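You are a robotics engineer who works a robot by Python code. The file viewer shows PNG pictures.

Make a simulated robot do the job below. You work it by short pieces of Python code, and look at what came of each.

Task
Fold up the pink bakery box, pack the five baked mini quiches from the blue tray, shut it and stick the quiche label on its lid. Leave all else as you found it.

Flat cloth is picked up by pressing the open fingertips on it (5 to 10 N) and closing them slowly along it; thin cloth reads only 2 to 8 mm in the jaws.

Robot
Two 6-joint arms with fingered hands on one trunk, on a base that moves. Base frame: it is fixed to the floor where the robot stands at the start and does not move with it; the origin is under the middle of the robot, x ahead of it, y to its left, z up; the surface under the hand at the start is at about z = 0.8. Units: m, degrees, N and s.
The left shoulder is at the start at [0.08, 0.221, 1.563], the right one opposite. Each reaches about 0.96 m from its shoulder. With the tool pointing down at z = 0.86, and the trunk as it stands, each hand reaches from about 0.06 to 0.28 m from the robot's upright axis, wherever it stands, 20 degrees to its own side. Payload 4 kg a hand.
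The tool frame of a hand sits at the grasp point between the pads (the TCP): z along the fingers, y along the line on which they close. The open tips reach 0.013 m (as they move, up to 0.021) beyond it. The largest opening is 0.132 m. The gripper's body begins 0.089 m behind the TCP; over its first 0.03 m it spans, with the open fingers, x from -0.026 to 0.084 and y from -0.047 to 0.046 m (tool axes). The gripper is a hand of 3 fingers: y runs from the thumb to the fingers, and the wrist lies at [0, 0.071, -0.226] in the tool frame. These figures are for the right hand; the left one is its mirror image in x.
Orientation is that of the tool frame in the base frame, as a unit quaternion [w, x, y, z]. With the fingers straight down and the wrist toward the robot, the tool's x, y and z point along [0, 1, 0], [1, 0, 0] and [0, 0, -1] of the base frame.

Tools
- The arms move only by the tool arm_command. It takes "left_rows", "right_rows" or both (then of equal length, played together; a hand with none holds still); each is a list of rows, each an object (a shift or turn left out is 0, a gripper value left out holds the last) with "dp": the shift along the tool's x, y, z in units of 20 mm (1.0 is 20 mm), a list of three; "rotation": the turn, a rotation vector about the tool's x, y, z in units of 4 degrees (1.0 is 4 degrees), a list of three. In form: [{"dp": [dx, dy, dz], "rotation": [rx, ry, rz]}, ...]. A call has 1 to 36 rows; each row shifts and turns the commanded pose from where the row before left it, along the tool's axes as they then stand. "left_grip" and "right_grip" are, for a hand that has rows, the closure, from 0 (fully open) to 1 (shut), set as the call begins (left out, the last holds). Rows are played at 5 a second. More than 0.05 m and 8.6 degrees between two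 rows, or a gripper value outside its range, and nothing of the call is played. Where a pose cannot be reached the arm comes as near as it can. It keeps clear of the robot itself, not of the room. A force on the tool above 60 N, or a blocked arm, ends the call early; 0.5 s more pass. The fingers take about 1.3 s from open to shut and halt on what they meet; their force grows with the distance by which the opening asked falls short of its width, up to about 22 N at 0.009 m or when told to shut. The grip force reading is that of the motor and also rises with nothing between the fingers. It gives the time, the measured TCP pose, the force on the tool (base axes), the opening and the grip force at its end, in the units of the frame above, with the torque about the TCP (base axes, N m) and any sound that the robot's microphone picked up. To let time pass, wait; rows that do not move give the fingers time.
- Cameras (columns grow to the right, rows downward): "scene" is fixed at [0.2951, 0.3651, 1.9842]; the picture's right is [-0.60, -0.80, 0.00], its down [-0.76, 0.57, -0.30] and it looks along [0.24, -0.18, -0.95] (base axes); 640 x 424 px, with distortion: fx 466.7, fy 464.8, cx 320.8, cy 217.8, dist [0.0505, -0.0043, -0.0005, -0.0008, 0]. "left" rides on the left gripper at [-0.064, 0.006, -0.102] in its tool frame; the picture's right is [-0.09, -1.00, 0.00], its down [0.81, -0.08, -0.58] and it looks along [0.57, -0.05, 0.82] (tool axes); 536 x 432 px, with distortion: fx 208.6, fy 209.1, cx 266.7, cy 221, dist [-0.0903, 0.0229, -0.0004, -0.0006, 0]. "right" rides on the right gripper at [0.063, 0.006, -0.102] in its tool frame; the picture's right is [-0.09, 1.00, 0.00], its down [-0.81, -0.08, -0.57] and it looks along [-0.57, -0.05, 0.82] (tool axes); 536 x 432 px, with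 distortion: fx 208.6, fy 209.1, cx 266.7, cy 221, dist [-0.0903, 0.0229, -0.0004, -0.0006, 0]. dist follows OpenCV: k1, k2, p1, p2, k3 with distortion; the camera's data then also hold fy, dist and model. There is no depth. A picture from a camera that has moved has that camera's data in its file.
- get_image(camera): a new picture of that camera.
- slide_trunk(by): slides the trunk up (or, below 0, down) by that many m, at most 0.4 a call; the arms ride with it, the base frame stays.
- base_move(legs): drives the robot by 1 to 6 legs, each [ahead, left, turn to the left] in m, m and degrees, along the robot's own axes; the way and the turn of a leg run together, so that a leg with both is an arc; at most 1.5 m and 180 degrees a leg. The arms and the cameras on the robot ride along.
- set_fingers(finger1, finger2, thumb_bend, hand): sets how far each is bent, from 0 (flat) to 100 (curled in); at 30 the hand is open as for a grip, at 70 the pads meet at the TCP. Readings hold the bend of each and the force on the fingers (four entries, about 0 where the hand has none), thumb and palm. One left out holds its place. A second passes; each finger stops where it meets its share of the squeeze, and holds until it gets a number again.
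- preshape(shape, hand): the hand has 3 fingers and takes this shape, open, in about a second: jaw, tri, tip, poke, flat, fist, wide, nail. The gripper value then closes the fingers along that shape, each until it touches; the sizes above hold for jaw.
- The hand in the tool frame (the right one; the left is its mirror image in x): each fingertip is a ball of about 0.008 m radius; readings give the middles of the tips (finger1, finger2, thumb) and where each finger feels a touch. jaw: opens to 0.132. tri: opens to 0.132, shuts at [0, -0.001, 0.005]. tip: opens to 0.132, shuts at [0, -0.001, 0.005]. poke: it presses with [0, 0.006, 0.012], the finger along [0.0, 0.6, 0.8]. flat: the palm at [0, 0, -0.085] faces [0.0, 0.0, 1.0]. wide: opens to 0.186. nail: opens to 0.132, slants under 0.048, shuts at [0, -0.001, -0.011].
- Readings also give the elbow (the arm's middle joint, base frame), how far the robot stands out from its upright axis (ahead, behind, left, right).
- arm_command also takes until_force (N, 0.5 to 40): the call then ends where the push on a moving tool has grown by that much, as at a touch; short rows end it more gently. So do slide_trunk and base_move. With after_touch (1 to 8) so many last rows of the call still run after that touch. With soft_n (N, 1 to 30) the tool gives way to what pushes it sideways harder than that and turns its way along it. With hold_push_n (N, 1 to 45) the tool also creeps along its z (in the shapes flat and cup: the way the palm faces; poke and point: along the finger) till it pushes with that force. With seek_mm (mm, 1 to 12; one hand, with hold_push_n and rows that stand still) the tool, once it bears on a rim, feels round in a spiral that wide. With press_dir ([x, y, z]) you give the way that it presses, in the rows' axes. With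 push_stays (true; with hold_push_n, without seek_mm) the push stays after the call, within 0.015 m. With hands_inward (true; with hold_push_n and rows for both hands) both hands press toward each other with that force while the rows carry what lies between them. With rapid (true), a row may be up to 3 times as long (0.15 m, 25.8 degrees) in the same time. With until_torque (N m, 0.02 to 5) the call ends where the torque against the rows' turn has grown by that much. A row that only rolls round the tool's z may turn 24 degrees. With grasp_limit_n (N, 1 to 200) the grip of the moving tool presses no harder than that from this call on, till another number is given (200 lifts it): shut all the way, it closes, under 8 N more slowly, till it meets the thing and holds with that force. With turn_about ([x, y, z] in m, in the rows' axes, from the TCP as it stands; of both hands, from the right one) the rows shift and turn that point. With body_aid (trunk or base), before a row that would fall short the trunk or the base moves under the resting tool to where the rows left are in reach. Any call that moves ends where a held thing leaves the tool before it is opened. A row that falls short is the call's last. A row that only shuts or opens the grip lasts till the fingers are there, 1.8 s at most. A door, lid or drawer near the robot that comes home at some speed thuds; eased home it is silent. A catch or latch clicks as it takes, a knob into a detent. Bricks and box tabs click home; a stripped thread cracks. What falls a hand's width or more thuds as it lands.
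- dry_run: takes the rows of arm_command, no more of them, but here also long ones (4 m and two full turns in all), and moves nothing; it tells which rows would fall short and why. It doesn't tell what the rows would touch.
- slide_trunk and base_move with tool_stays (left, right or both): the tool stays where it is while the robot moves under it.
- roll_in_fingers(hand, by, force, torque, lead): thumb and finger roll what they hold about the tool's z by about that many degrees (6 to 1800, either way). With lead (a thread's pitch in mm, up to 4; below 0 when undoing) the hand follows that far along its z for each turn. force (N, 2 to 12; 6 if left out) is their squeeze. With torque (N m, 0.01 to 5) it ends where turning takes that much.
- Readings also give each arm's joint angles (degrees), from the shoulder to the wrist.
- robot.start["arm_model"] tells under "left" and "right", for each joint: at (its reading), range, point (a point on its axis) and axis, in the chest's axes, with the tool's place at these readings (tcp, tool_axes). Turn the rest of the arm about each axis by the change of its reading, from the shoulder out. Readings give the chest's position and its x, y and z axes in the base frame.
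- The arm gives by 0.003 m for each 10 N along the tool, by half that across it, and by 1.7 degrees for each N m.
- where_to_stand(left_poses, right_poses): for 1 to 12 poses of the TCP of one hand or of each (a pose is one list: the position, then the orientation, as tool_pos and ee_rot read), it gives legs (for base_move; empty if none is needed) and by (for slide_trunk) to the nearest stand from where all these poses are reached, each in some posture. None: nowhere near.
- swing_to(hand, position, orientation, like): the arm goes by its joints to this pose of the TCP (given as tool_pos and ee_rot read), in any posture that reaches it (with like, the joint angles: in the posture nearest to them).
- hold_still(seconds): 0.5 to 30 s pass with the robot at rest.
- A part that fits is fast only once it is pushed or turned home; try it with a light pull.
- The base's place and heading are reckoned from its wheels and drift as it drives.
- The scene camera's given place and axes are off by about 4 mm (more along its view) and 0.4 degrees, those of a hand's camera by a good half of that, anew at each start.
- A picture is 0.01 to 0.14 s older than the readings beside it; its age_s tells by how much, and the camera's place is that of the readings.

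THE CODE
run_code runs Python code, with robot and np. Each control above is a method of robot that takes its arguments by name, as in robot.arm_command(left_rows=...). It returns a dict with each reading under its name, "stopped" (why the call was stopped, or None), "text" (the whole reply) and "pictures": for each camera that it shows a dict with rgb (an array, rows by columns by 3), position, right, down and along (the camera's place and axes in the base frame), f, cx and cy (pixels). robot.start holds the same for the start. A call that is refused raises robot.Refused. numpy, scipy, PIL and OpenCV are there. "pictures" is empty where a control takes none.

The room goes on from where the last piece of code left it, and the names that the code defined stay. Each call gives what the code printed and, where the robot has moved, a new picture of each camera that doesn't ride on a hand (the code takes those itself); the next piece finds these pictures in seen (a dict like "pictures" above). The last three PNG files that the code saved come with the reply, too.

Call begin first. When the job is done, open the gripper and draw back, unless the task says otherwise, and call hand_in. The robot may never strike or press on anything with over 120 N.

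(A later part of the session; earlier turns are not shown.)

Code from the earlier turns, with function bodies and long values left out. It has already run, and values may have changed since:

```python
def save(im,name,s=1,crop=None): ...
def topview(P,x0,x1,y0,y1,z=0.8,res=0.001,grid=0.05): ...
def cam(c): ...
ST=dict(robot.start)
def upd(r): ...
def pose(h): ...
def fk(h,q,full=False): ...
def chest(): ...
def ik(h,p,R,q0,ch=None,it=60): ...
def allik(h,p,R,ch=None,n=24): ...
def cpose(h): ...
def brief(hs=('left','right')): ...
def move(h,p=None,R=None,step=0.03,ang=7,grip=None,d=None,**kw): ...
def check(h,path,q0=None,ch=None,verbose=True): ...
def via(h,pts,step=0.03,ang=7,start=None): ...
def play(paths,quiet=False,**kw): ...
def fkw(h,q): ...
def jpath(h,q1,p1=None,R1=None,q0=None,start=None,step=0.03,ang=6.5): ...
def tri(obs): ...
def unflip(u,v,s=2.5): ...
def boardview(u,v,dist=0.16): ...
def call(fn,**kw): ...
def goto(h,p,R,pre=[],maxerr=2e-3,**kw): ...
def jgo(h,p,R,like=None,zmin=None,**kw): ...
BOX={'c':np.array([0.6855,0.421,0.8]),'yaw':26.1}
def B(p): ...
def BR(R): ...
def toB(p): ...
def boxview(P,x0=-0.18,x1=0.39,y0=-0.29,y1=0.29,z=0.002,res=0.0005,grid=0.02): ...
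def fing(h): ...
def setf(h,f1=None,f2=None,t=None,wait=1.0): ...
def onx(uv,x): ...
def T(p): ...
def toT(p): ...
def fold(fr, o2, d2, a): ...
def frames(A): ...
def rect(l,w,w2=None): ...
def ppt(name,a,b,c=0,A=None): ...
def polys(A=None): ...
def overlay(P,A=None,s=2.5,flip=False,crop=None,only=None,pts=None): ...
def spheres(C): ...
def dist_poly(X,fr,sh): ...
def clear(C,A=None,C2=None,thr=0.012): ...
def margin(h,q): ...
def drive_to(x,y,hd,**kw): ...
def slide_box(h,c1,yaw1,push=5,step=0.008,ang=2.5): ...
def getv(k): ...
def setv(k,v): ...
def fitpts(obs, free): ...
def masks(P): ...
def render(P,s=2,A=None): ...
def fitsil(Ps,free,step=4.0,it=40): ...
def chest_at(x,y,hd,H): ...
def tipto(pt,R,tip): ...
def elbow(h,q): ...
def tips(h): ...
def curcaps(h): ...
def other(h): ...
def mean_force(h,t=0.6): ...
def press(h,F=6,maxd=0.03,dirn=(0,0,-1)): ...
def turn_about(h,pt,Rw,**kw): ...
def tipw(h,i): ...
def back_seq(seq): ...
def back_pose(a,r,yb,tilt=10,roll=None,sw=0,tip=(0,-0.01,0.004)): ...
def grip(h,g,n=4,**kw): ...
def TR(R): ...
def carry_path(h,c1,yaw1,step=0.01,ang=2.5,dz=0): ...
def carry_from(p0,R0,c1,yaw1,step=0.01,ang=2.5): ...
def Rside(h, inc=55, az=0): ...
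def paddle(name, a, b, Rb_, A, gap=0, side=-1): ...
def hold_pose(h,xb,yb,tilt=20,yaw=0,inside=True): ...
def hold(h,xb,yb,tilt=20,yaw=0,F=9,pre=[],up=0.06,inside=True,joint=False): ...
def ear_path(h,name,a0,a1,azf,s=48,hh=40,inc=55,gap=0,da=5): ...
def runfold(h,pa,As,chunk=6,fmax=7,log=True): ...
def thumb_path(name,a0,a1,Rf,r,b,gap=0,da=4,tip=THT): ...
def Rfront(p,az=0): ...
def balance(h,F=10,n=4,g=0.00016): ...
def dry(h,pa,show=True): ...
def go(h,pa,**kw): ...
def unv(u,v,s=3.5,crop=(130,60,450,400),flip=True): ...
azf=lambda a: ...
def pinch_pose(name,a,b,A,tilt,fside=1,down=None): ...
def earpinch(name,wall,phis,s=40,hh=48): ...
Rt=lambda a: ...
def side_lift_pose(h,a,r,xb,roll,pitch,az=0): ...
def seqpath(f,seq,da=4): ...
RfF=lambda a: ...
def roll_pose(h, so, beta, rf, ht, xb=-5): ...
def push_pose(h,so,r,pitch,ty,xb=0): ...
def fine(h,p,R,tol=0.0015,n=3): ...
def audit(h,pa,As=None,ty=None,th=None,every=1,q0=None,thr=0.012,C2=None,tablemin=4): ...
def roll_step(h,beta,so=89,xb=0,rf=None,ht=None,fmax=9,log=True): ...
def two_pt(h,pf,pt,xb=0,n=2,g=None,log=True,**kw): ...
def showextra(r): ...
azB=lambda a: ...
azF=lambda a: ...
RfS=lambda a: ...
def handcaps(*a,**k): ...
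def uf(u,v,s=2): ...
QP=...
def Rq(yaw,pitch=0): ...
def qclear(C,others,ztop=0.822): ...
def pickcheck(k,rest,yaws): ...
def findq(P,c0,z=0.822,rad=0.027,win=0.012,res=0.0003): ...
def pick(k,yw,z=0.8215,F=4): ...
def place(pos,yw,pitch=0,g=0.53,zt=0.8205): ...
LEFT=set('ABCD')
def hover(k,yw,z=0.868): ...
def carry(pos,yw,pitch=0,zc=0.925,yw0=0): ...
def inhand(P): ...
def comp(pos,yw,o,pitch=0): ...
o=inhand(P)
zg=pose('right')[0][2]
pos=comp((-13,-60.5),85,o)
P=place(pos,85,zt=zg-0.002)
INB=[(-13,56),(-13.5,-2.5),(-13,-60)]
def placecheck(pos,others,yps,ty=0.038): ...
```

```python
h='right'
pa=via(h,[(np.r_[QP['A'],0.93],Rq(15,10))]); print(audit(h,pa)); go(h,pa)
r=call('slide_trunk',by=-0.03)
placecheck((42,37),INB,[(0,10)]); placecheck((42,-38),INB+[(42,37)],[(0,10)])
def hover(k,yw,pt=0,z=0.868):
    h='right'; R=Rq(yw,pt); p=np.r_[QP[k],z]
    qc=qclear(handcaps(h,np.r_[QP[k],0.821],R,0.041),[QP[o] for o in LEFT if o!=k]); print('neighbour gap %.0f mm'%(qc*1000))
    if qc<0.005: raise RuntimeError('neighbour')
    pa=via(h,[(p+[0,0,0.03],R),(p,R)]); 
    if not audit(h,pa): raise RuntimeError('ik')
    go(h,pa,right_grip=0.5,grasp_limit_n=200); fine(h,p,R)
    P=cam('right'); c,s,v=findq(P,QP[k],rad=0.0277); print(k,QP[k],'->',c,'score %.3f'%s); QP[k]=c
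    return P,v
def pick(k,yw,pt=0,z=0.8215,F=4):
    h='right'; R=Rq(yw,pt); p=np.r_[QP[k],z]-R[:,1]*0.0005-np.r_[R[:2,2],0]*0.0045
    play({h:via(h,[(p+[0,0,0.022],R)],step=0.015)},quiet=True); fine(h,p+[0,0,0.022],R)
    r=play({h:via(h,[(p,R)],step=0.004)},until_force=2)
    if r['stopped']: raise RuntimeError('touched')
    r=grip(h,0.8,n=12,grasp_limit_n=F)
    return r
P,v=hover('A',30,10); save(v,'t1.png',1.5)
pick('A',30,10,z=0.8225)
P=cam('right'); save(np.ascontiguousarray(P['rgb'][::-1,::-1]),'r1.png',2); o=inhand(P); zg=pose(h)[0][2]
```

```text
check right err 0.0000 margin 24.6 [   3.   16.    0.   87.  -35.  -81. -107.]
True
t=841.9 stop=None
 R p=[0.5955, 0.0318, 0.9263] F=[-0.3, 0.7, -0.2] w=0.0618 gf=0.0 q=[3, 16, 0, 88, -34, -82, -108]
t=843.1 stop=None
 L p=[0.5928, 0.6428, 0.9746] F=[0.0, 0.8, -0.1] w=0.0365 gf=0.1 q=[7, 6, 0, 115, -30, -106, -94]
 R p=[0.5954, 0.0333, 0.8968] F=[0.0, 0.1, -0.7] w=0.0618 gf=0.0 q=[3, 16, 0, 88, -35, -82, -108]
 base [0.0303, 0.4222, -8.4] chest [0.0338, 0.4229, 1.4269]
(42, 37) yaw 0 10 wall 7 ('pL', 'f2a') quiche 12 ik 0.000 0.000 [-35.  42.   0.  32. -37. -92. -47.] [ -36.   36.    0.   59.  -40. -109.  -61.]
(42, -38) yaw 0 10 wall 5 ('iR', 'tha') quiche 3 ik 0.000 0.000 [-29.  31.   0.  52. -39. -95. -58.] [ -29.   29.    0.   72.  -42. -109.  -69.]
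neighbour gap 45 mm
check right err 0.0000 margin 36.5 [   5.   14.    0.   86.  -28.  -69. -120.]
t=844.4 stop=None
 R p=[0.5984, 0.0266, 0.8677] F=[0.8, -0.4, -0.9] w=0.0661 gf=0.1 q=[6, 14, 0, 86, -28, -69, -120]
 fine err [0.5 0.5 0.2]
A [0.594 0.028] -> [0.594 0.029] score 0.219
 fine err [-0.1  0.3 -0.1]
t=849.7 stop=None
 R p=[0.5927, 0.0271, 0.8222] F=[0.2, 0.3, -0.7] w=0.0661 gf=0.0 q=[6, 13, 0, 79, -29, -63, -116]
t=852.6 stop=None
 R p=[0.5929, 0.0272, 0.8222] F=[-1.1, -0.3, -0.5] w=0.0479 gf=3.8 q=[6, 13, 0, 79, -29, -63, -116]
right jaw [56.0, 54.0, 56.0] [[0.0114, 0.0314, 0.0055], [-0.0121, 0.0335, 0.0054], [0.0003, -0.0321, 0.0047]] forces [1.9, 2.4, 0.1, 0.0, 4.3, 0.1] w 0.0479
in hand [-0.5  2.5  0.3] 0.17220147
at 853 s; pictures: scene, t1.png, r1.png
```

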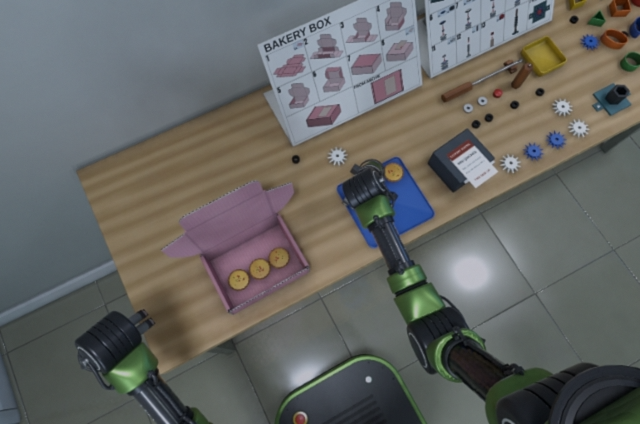

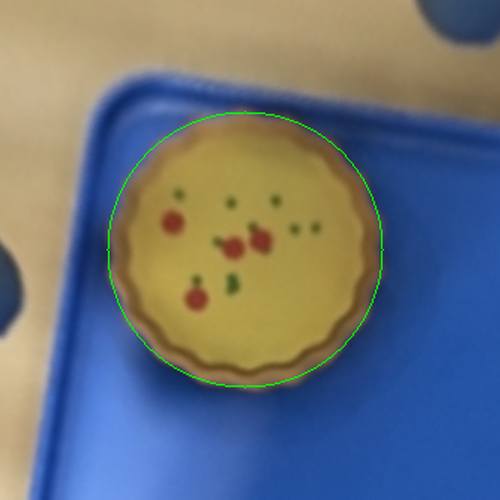

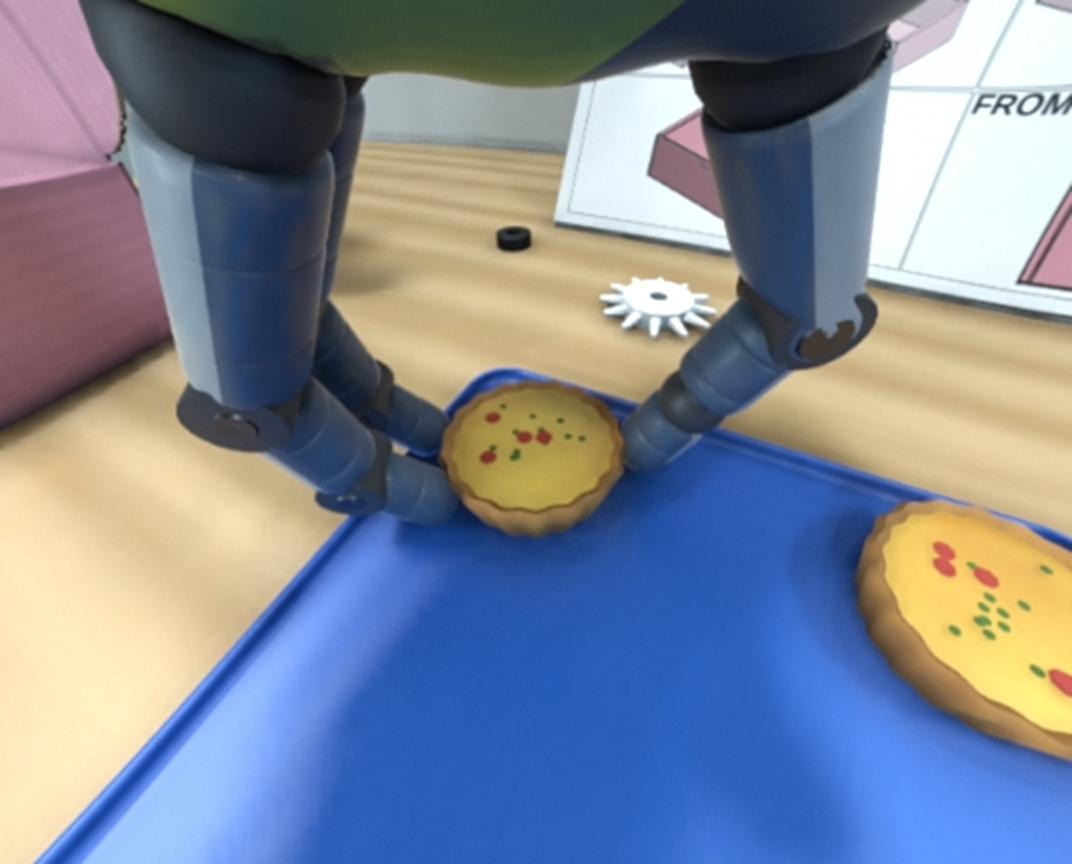

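```python
def carry2(pos,yw,pt,zc=0.915):
    h='right'; p,R=pose(h); R2=Rq(yw,pt); at=lambda x,y:np.r_[B([x/1000,y/1000,0])[:2],zc]
    pa=via(h,[(p+[0,0,0.028],R)],step=0.007)
    pa+=via(h,[(np.r_[p[:2],zc],R),(at(15,-170),R2),(at(15,pos[1]),R2),(at(pos[0]-6,pos[1]),R2)],step=0.025,ang=6,start=pa[-1])
    if not audit(h,pa): raise RuntimeError('ik')
    r=go(h,pa); 
    if r['stopped']: raise RuntimeError('stopped')
    fing(h); return cam('right')
P=carry2((42,37),0,10)
save(overlay(P,s=2,flip=True),'r1.png')
PL=cam('left'); save(overlay(PL,s=2,flip=True),'l.png')
```

```text
check right err 0.0001 margin 3.4 [ -36.   35.    0.   60.  -40. -109.  -60.]
t=858.6 stop=None
 R p=[0.6293, 0.388, 0.9182] F=[0.3, 0.2, -0.1] w=0.0478 gf=3.9 q=[-36, 34, 0, 63, -40, -110, -62]
right jaw [56.0, 55.0, 56.0] [[0.0114, 0.0314, 0.0055], [-0.0121, 0.0335, 0.0054], [0.0003, -0.0321, 0.0047]] forces [1.2, 2.8, 0.0, 0.0, 3.9, 0.0] w 0.0478
at 859 s; pictures: scene, r1.png, l.png
```

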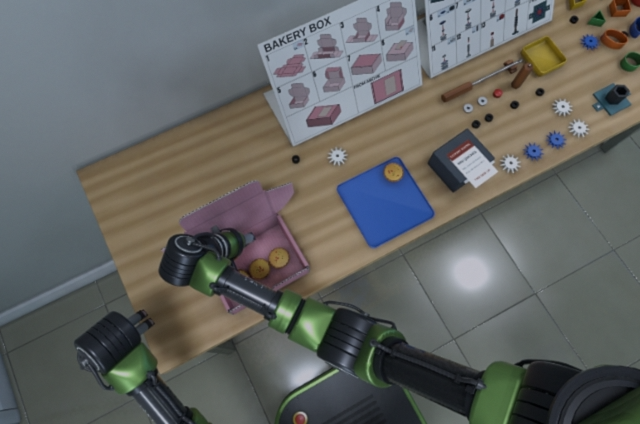

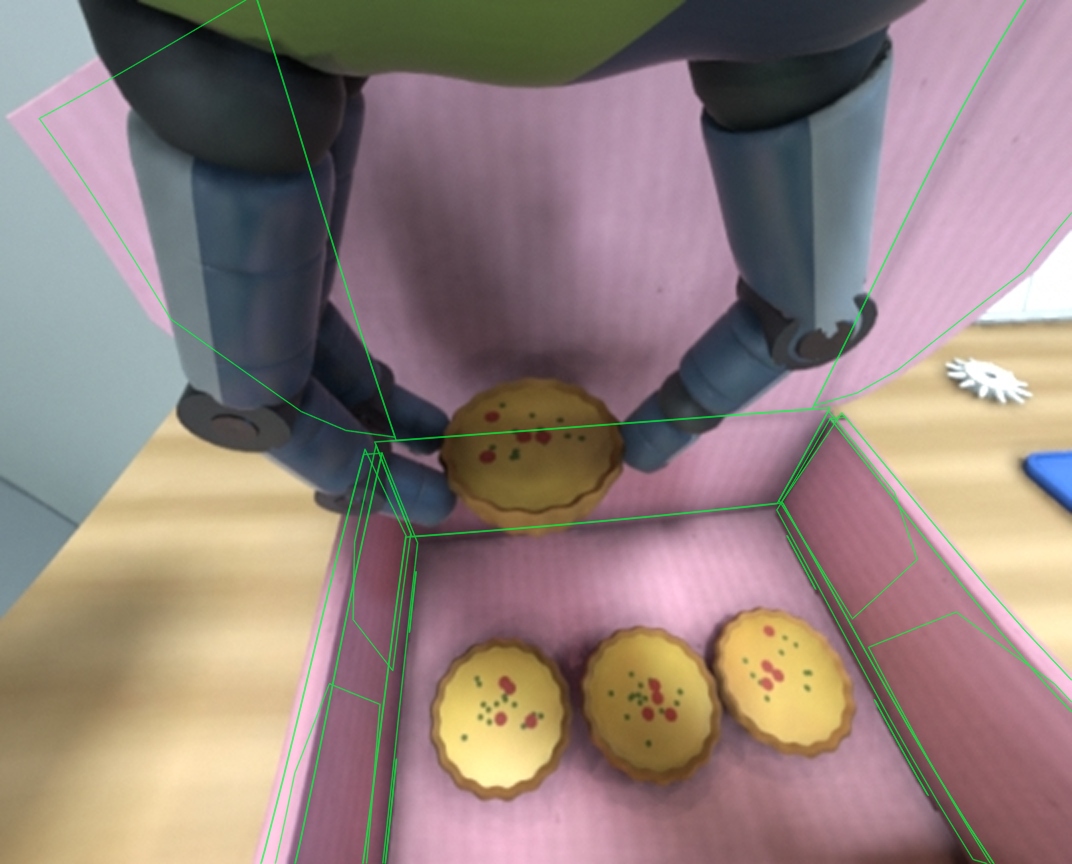

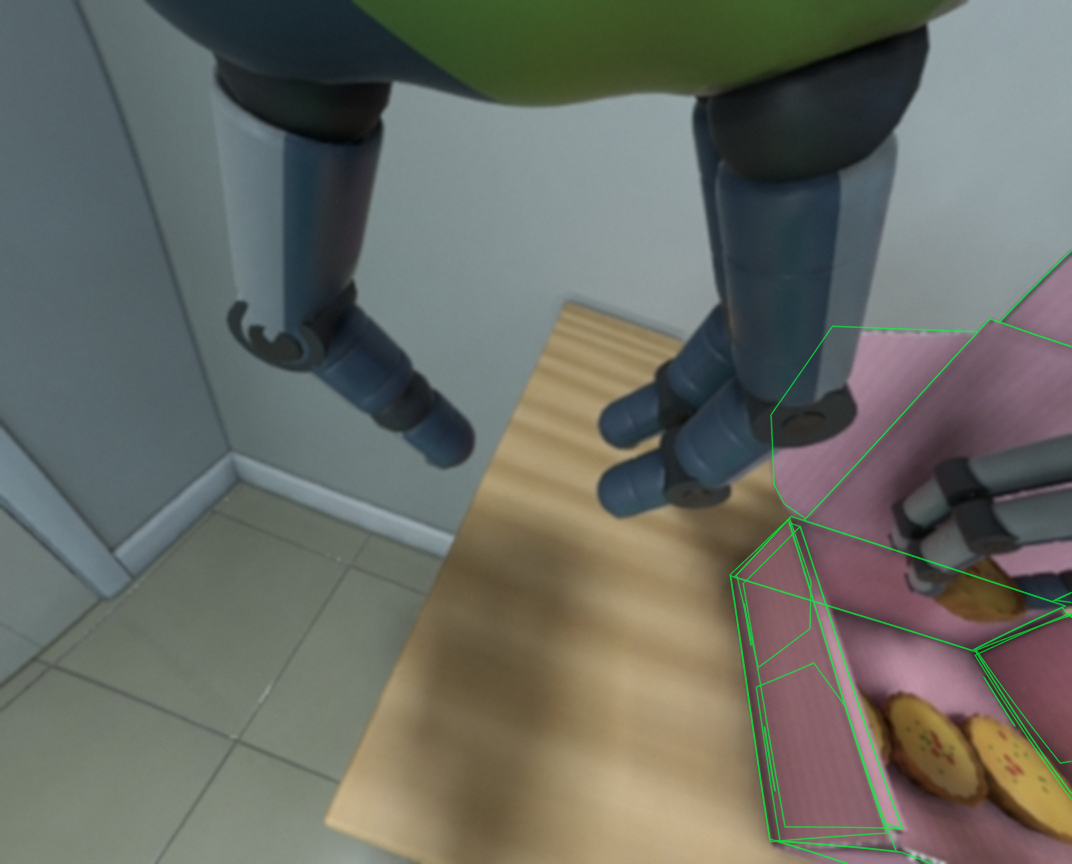

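```python
def place(pos,yw,pitch=0,g=0.53,zt=0.8205,zup=0.912):
    h='right'; R=Rq(yw,pitch); pb=B([pos[0]/1000,pos[1]/1000,0])
    at=lambda z:np.r_[pb[:2],z]
    play({h:via(h,[(at(0.9),R)],step=0.015)},quiet=True); fine(h,at(0.9),R)
    pa=via(h,[(at(0.848),R)],step=0.01); audit(h,pa)
    r=play({h:pa},until_force=2,quiet=True)
    if r['stopped']: brief([h]); raise RuntimeError('touched early')
    fine(h,at(0.848),R)
    r=play({h:via(h,[(at(zt),R)],step=0.002)},until_force=1.5)
    print('B',np.round(toB(pose(h)[0])*1000,1))
    if pose(h)[0][2]>zt+0.005: raise RuntimeError('touched high')
    grip(h,g,n=5)
    if ST['right_width']<0.056: grip(h,g,n=6)
    p,_=pose(h)
    r=play({h:via(h,[(p+[0,0,0.03],R)],step=0.008)+via(h,[(at(zup),R)],step=0.02,start=(p+[0,0,0.03],R))})
    return cam(h)
P=place((42,36.5),0,10,zt=zg-0.002); LEFT.discard('A')
save(overlay(P,s=2,flip=True),'r1.png')
save(boxview(P,z=0.822) if False else topview(P,0.50,0.70,0.23,0.48,z=0.822,res=0.0003,grid=0),'t1.png')
for g in INB+[(42,38)]:
    c,s,v=findq(P,B([g[0]/1000,g[1]/1000,0])[:2],rad=0.0275,win=0.006); print(toB(np.r_[c,0.8])[:2]*1000,s)
```

```text
fine err [ 0.4  0.8 -0.2]
check right err 0.0002 margin 9.8 [-35.  38.   0.  44. -38. -98. -52.]
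 fine err [-1.5 -0.3 -0.1]
  !! stopped in row 14 (right hand): the force on the tool changed by as much as was asked; the commanded pose now lies on the row's line, as far along as the tool got
t=865.6 stop=stopped in row 14 (right hand): the force on the tool changed by as much as was asked; the commanded pose now lies on the row's line, as far along as the tool got
 R p=[0.6396, 0.3849, 0.8212] F=[-0.7, 0.8, 0.8] w=0.0476 gf=4.3 q=[-35, 40, 0, 36, -38, -93, -49]
B [45.  36.  21.2]
t=867.7 stop=None
 R p=[0.6397, 0.3845, 0.8211] F=[0.2, -1.0, -0.1] w=0.0613 gf=0.0 q=[-35, 40, 0, 36, -38, -93, -49]
right jaw [51.0, 51.0, 52.0] [[0.0119, 0.0382, 0.0054], [-0.0111, 0.0388, 0.0051], [0.0003, -0.0403, 0.004]] forces [0.5, 0.3, 0.0, 0.1, 0.0, 0.0] w 0.0613
t=869.9 stop=None
 R p=[0.6355, 0.3888, 0.9126] F=[-0.6, -0.1, -0.6] w=0.0618 gf=0.0 q=[-36, 35, 0, 60, -40, -109, -61]
[-15.048   56.2361] 0.102253936
[-16.0024   1.2065] 0.09569987
[-14.2098 -54.6115] 0.10358584
[42.4309 38.5607] 0.09303394
at 870 s; pictures: scene, r1.png, t1.png
```

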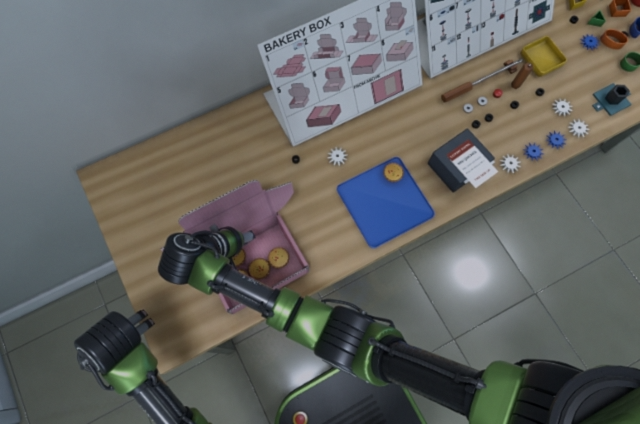

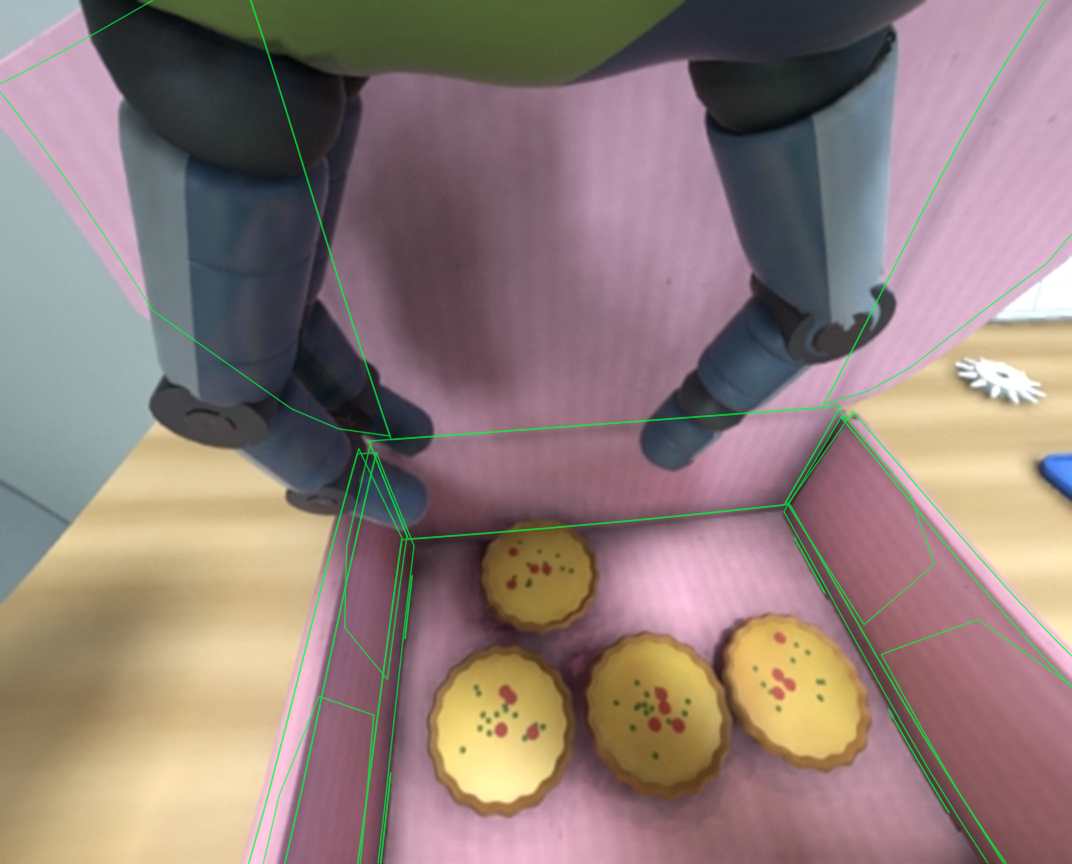

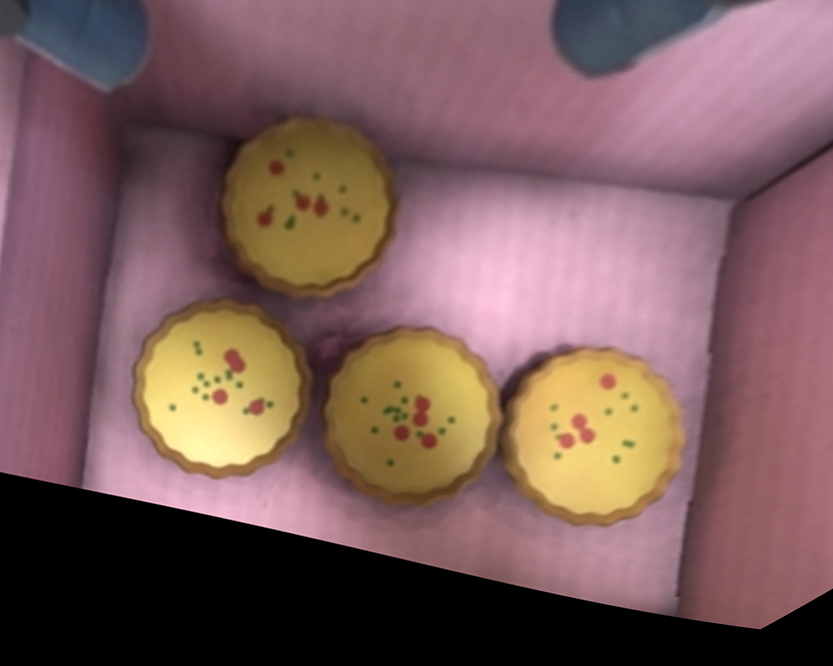

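```python
h='right'; p,R=pose(h); at=lambda x,y:np.r_[B([x/1000,y/1000,0])[:2],0.915]
pa=via(h,[(at(15,30),R),(at(15,-170),R),(np.r_[QP['B'],0.91],Rq(20,10))]); print(audit(h,pa)); go(h,pa)
P,v=hover('B',25,10); save(v,'t1.png',1.5)
pick('B',25,10,z=0.8225)
if not 0.043<ST['right_width']<0.054: raise RuntimeError('grasp')
P=cam('right'); o=inhand(P); zg=pose(h)[0][2]; LEFT.discard('B')
P=carry2((42,-38),0,10)
save(overlay(P,s=2,flip=True),'r1.png')
```

```text
check right err 0.0000 margin 3.4 [  17.   19.    0.   86.  -26.  -73. -124.]
True
t=874.8 stop=None
 R p=[0.5775, -0.0864, 0.908] F=[0.1, 0.1, 0.5] w=0.0618 gf=0.0 q=[18, 18, 0, 86, -26, -72, -124]
neighbour gap 1000 mm
check right err 0.0000 margin 43.6 [  18.   18.    0.   80.  -24.  -64. -126.]
t=875.7 stop=None
 R p=[0.5752, -0.087, 0.8687] F=[0.2, 0.4, 0.3] w=0.0653 gf=0.1 q=[18, 17, 0, 81, -24, -64, -127]
 fine err [-0.7 -1.1  0.5]
B [ 0.576  -0.0855] -> [ 0.5745 -0.0855] score 0.200
 fine err [-0.2 -0.2 -1.1]
t=879.5 stop=None
 R p=[0.5732, -0.0868, 0.8249] F=[1.7, 0.9, 0.7] w=0.0653 gf=0.1 q=[18, 17, 0, 74, -25, -58, -124]
t=882.4 stop=None
 R p=[0.5731, -0.0868, 0.8248] F=[-0.1, -0.2, -0.4] w=0.0481 gf=3.8 q=[18, 17, 0, 74, -25, -58, -124]
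right jaw [56.0, 54.0, 55.0] [[0.0123, 0.0314, 0.0052], [-0.0119, 0.0345, 0.0051], [0.0, -0.0332, 0.0042]] forces [1.3, 3.1, 0.0, 0.0, 4.4, 0.1] w 0.0481
in hand [-1.5  1.5  3.1] 0.14636533
check right err 0.0001 margin 4.5 [ -29.   28.    0.   72.  -42. -108.  -69.]
t=888.7 stop=None
 R p=[0.6202, 0.3135, 0.9157] F=[0.5, 0.0, 0.0] w=0.0480 gf=4.2 q=[-30, 27, 0, 74, -42, -109, -70]
right jaw [56.0, 54.0, 55.0] [[0.0123, 0.0314, 0.0052], [-0.0119, 0.0345, 0.0051], [0.0, -0.0332, 0.0042]] forces [1.4, 2.9, 0.0, 0.0, 4.2, 0.0] w 0.048
at 889 s; pictures: scene, t1.png, r1.png
```

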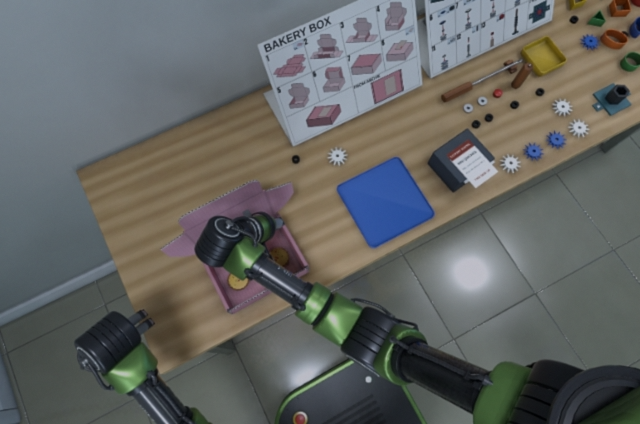

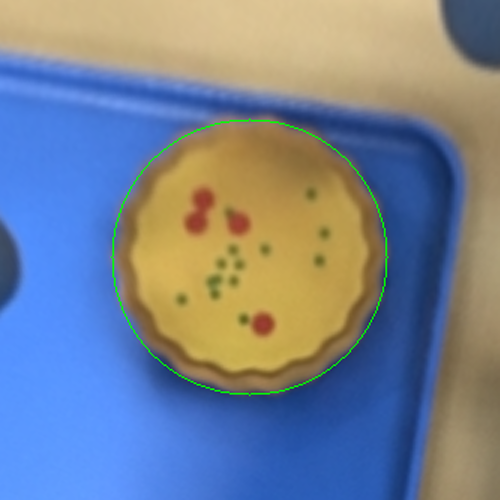

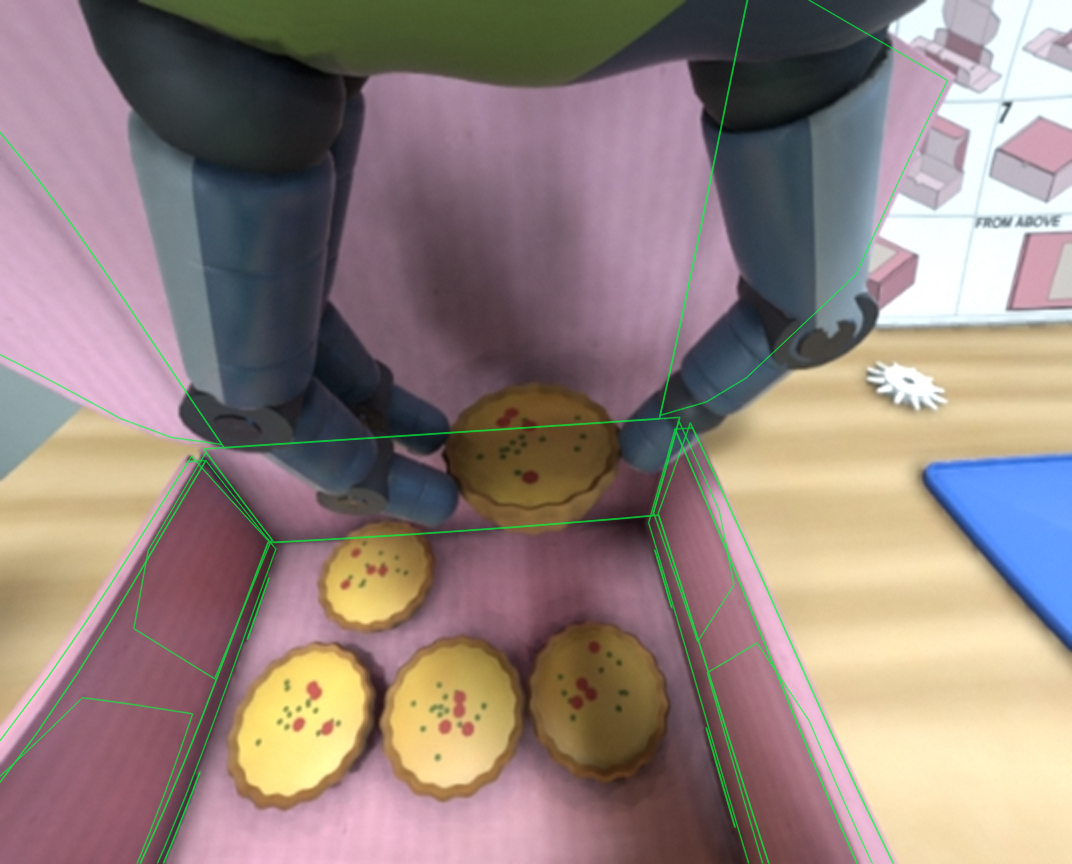

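```python
P=place((41,-38),0,10,zt=zg-0.0025,g=0.54)
save(overlay(P,s=2,flip=True),'r1.png')
save(topview(P,0.50,0.70,0.23,0.48,z=0.822,res=0.0003,grid=0),'t1.png')
for g in INB+[(42,38),(42,-37)]:
    c,s,v=findq(P,B([g[0]/1000,g[1]/1000,0])[:2],rad=0.0275,win=0.006); print(toB(np.r_[c,0.8])[:2]*1000,s)
```

```text
fine err [ 0.9 -0.1 -0.4]
check right err 0.0002 margin 10.0 [-29.  29.   0.  59. -40. -99. -61.]
 fine err [-0.8  0.5 -0.4]
  !! stopped in row 8 (right hand): the force on the tool changed by as much as was asked; the commanded pose now lies on the row's line, as far along as the tool got
t=894.8 stop=stopped in row 8 (right hand): the force on the tool changed by as much as was asked; the commanded pose now lies on the row's line, as far along as the tool got
 R p=[0.6266, 0.314, 0.8365] F=[0.0, 0.3, -0.8] w=0.0479 gf=4.2 q=[-29, 29, 0, 58, -40, -98, -60]
B [ 41.4 -36.   36.5]
Traceback (most recent call last):
  File "code119", line 1, in <module>
    P=place((41,-38),0,10,zt=zg-0.0025,g=0.54)
  File "code117", line 11, in place
    if pose(h)[0][2]>zt+0.005: raise RuntimeError('touched high')
                               ^^^^^^^^^^^^^^^^^^^^^^^^^^^^^^^^^^
RuntimeError: touched high
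at 895 s; pictures: scene
```

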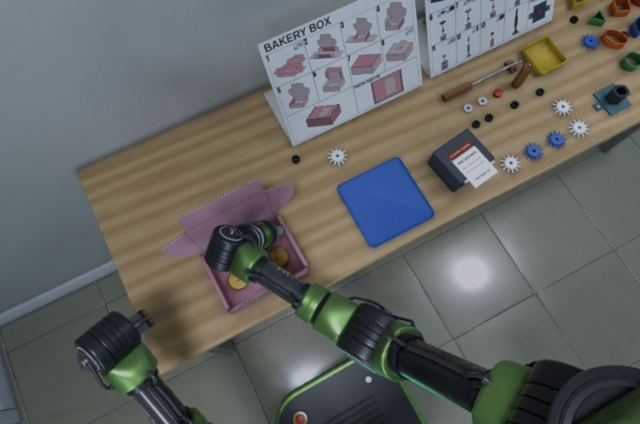

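```python
P=cam('right'); save(overlay(P,s=2,flip=True),'r1.png'); fing('right'); print(ST.get('right_touch'))
PL=cam('left'); save(np.ascontiguousarray(PL['rgb'][::-1,::-1]),'l.png',2)
print(clear(curcaps('right')))
```

```text
right jaw [56.0, 54.0, 56.0] [[0.0123, 0.0314, 0.0052], [-0.0119, 0.0345, 0.0051], [0.0, -0.0332, 0.0042]] forces [1.5, 3.0, 0.0, 0.0, 5.2, 0.0] w 0.0479
[[0.0072, 0.0252, 0.004], [-0.01, 0.0278, 0.0066], [-0.0019, -0.0255, 0.0037]]
{'pR': ('tha', 10), 'iR': ('tha', 10)}
at 895 s; pictures: r1.png, l.png
```

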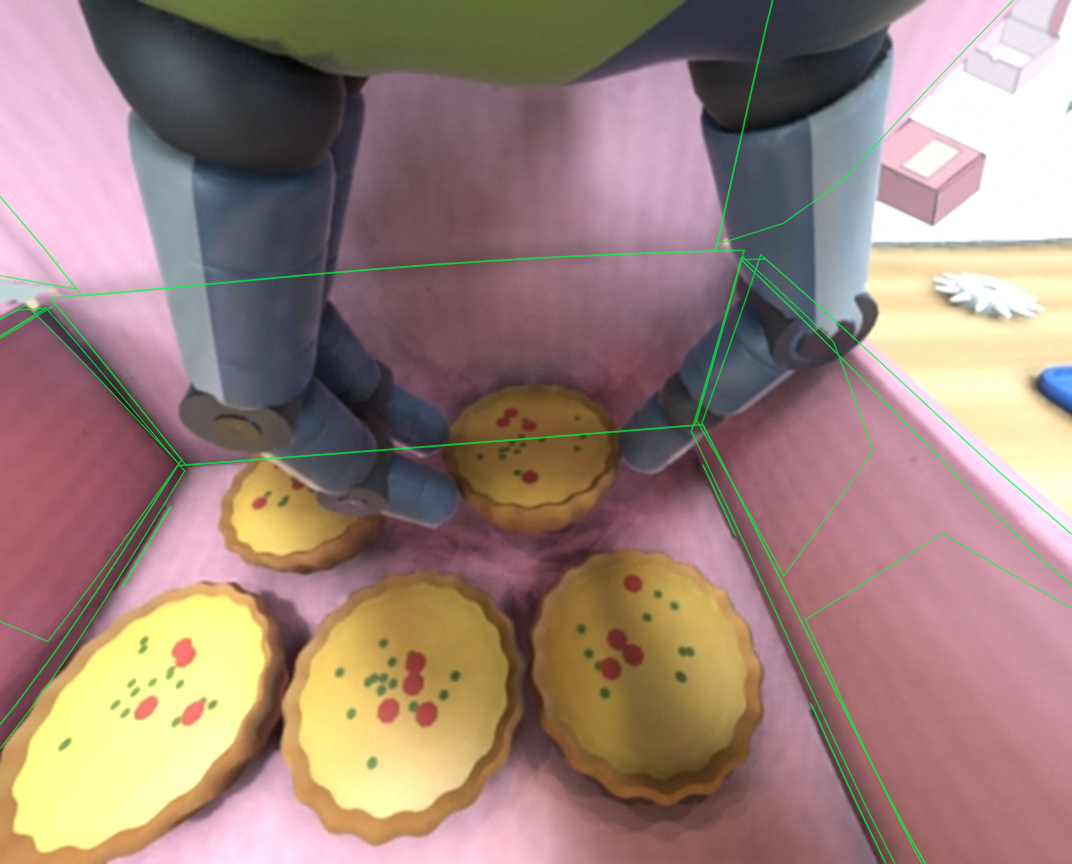

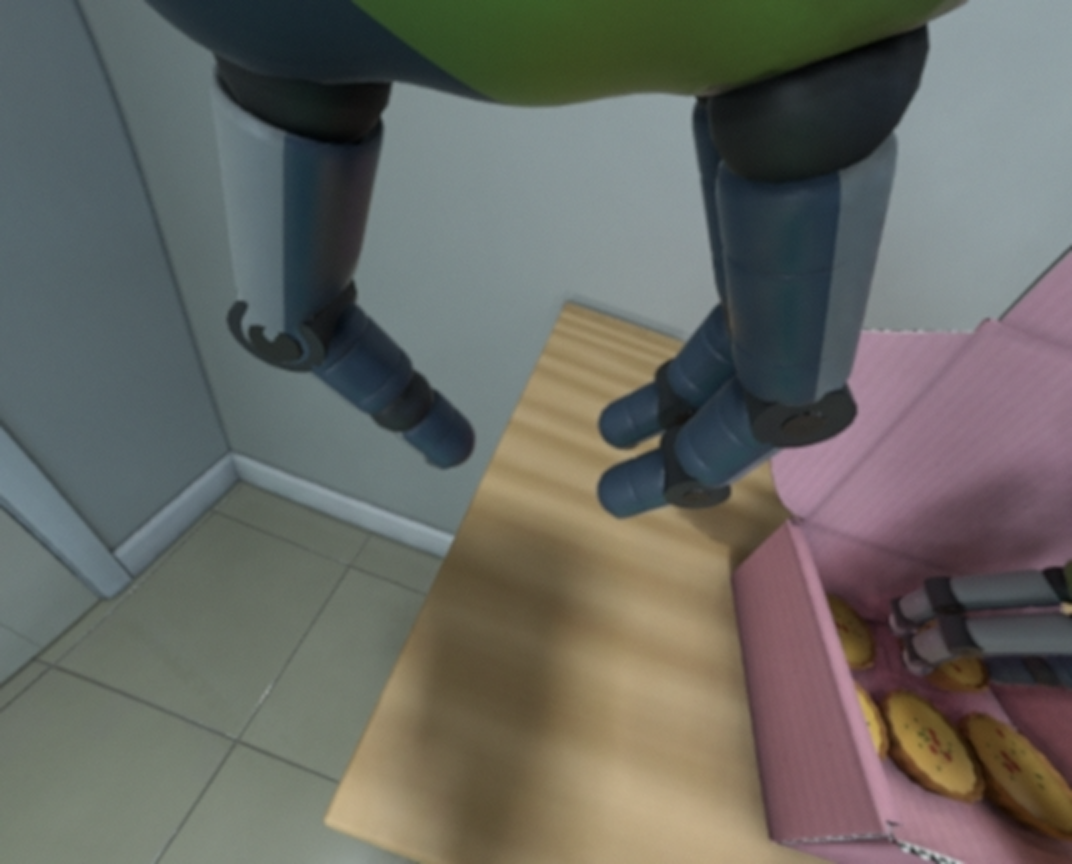

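```python
h='right'; R=Rq(0,10); pb=B([0.041,-0.0335,0]); at=lambda z:np.r_[pb[:2],z]
play({h:[(at(0.8365),R)]}); fing(h)
r=play({h:via(h,[(at(zg-0.0025),R)],step=0.002)},until_force=2); fing(h); print(toB(pose(h)[0]),ST.get('right_touch'))
P=cam('right'); save(overlay(P,s=2,flip=True),'r1.png')
```

```text
t=895.6 stop=None
 R p=[0.6251, 0.3152, 0.8364] F=[0.4, 0.4, 0.1] w=0.0479 gf=4.2 q=[-29, 29, 0, 58, -39, -98, -60]
right jaw [56.0, 54.0, 56.0] [[0.0123, 0.0314, 0.0052], [-0.0119, 0.0345, 0.0051], [0.0, -0.0332, 0.0042]] forces [1.5, 3.0, 0.0, 0.0, 4.4, 0.0] w 0.0479
  !! stopped in row 5 (right hand): the force on the tool changed by as much as was asked; the commanded pose now lies on the row's line, as far along as the tool got
t=897.1 stop=stopped in row 5 (right hand): the force on the tool changed by as much as was asked; the commanded pose now lies on the row's line, as far along as the tool got
 R p=[0.626, 0.3146, 0.833] F=[0.6, 0.7, 0.2] w=0.0479 gf=3.7 q=[-29, 29, 0, 57, -39, -98, -60]
right jaw [56.0, 54.0, 56.0] [[0.0123, 0.0314, 0.0052], [-0.0119, 0.0345, 0.0051], [0.0, -0.0332, 0.0042]] forces [1.5, 3.0, 0.0, 0.0, 5.3, 0.0] w 0.0479
[ 0.0407 -0.0355  0.033 ] [[0.0079, 0.0248, 0.004], [-0.0097, 0.0286, 0.0075], [-0.0023, -0.0263, 0.0036]]
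at 897 s; pictures: scene, r1.png
```

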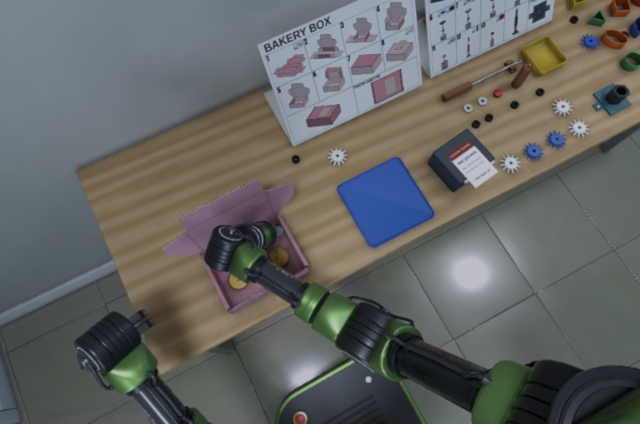

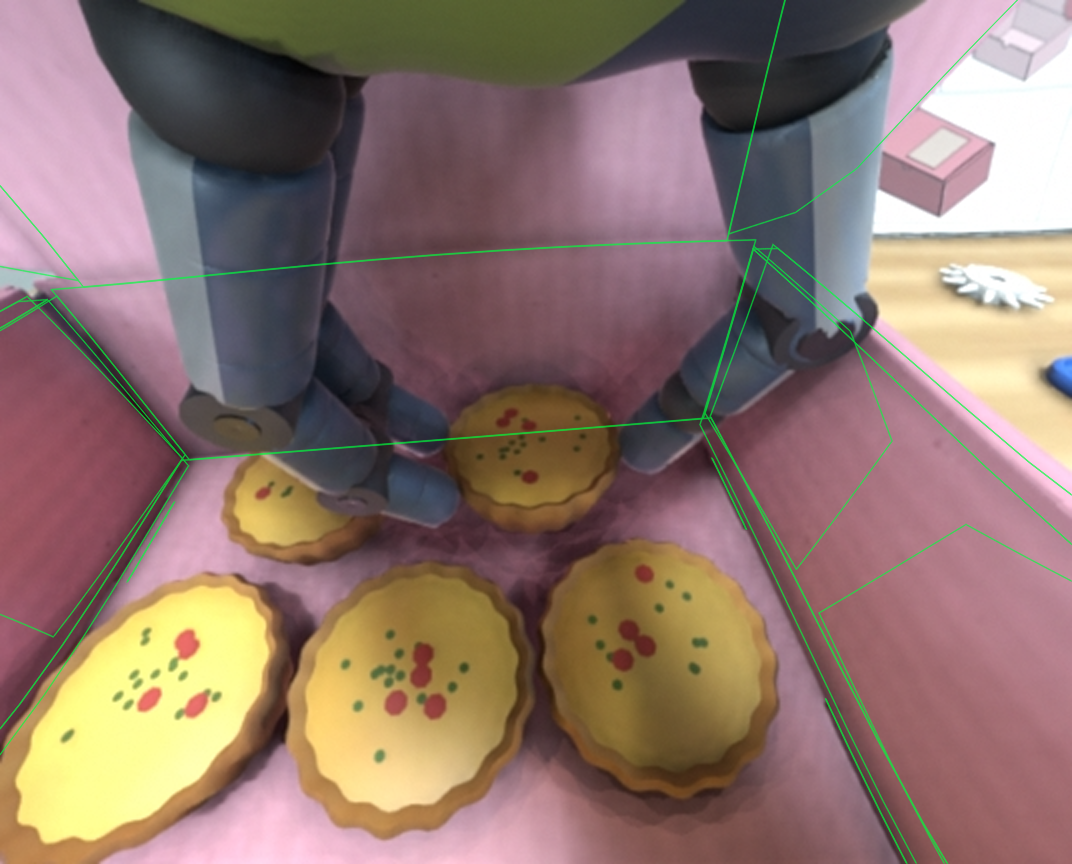

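```python
h='right'; R=Rq(0,10); pb=B([0.041,-0.030,0]); at=lambda z:np.r_[pb[:2],z]
play({h:[(at(0.834),R)]},quiet=True); play({h:[(at(0.834),R)]}); fing(h)
r=play({h:via(h,[(at(zg-0.0025),R)],step=0.002)},until_force=2); fing(h); print(toB(pose(h)[0]))
P=cam('right'); save(overlay(P,s=2,flip=True),'r1.png')
```

```text
t=898.4 stop=None
 R p=[0.6271, 0.3199, 0.8339] F=[-0.7, -0.2, 0.0] w=0.0479 gf=3.7 q=[-30, 29, 0, 57, -39, -98, -59]
right jaw [56.0, 54.0, 56.0] [[0.0123, 0.0314, 0.0052], [-0.0119, 0.0345, 0.0051], [0.0, -0.0332, 0.0042]] forces [1.4, 3.0, 0.0, 0.0, 4.4, 0.0] w 0.0479
  !! stopped in row 6 (right hand): the force on the tool changed by as much as was asked; the commanded pose now lies on the row's line, as far along as the tool got
t=900.0 stop=stopped in row 6 (right hand): the force on the tool changed by as much as was asked; the commanded pose now lies on the row's line, as far along as the tool got
 R p=[0.6278, 0.3215, 0.8277] F=[0.1, -0.3, 0.2] w=0.0481 gf=4.4 q=[-30, 30, 0, 55, -39, -97, -58]
right jaw [57.0, 54.0, 56.0] [[0.0118, 0.0298, 0.005], [-0.0119, 0.0345, 0.0051], [0.0, -0.0332, 0.0042]] forces [2.0, 3.0, 0.1, 0.0, 4.9, 0.0] w 0.0481
[ 0.0416 -0.0284  0.0277]
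at 900 s; pictures: scene, r1.png
```

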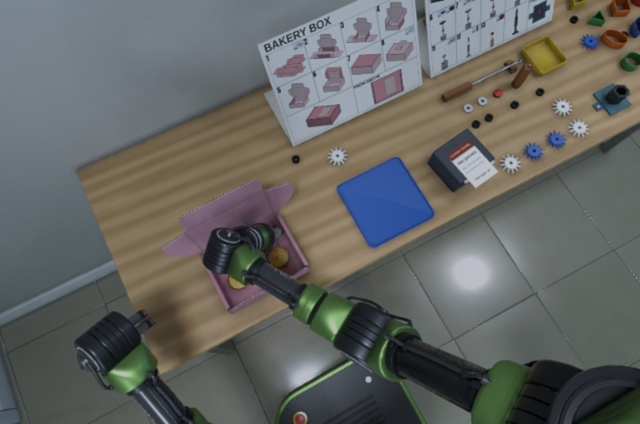

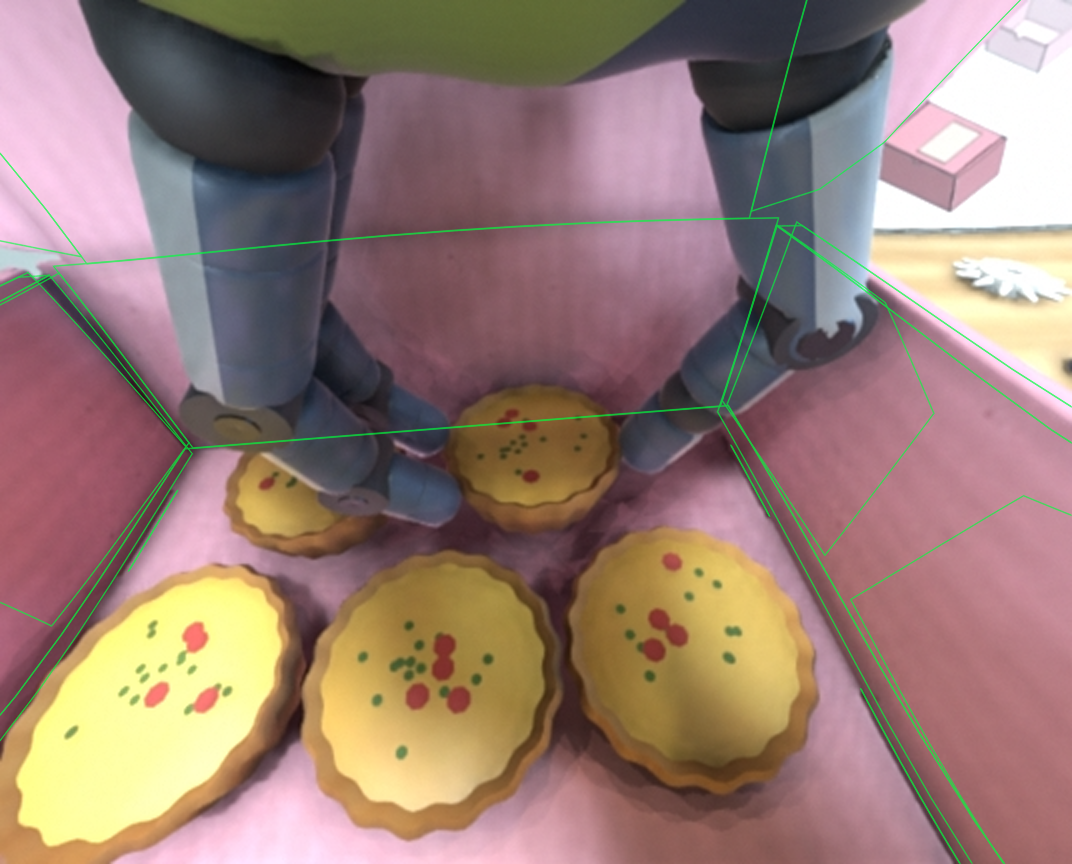

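```python
h='right'; R=Rq(0,10); pb=B([0.0415,-0.0305,0]); at=lambda z:np.r_[pb[:2],z]
r=play({h:via(h,[(at(0.825),R)],step=0.001)},until_force=2.5); fing(h)
grip(h,0.56,n=6)
p,_=pose(h)
r=play({h:via(h,[(p+[0,0,0.03],R)],step=0.006)+via(h,[(np.r_[B([0.025,-0.02,0])[:2],0.912],R)],step=0.02,start=(p+[0,0,0.03],R))})
P=cam('right'); save(overlay(P,s=2,flip=True),'r1.png')
save(topview(P,0.50,0.70,0.23,0.48,z=0.822,res=0.0003,grid=0),'t1.png')
```

```text
t=901.3 stop=None
 R p=[0.6272, 0.3191, 0.8254] F=[-0.6, -1.2, -0.4] w=0.0481 gf=3.9 q=[-30, 30, 0, 54, -39, -97, -58]
right jaw [57.0, 54.0, 56.0] [[0.0118, 0.0298, 0.005], [-0.0119, 0.0345, 0.0051], [0.0, -0.0332, 0.0042]] forces [2.0, 2.9, 0.0, 0.0, 4.8, 0.0] w 0.0481
t=903.2 stop=None
 R p=[0.6269, 0.3196, 0.8257] F=[0.4, 0.1, 0.2] w=0.0574 gf=0.1 q=[-30, 30, 0, 54, -39, -97, -58]
right jaw [54.0, 52.0, 53.0] [[0.0115, 0.0344, 0.0055], [-0.0119, 0.0377, 0.0062], [0.0001, -0.0384, 0.004]] forces [0.1, 0.3, 0.1, 0.1, 0.1, 0.0] w 0.0574
t=905.3 stop=None
 R p=[0.613, 0.3322, 0.9124] F=[-0.5, 1.0, 0.1] w=0.0577 gf=0.1 q=[-32, 27, 0, 73, -42, -110, -67]
at 905 s; pictures: scene, r1.png, t1.png
```

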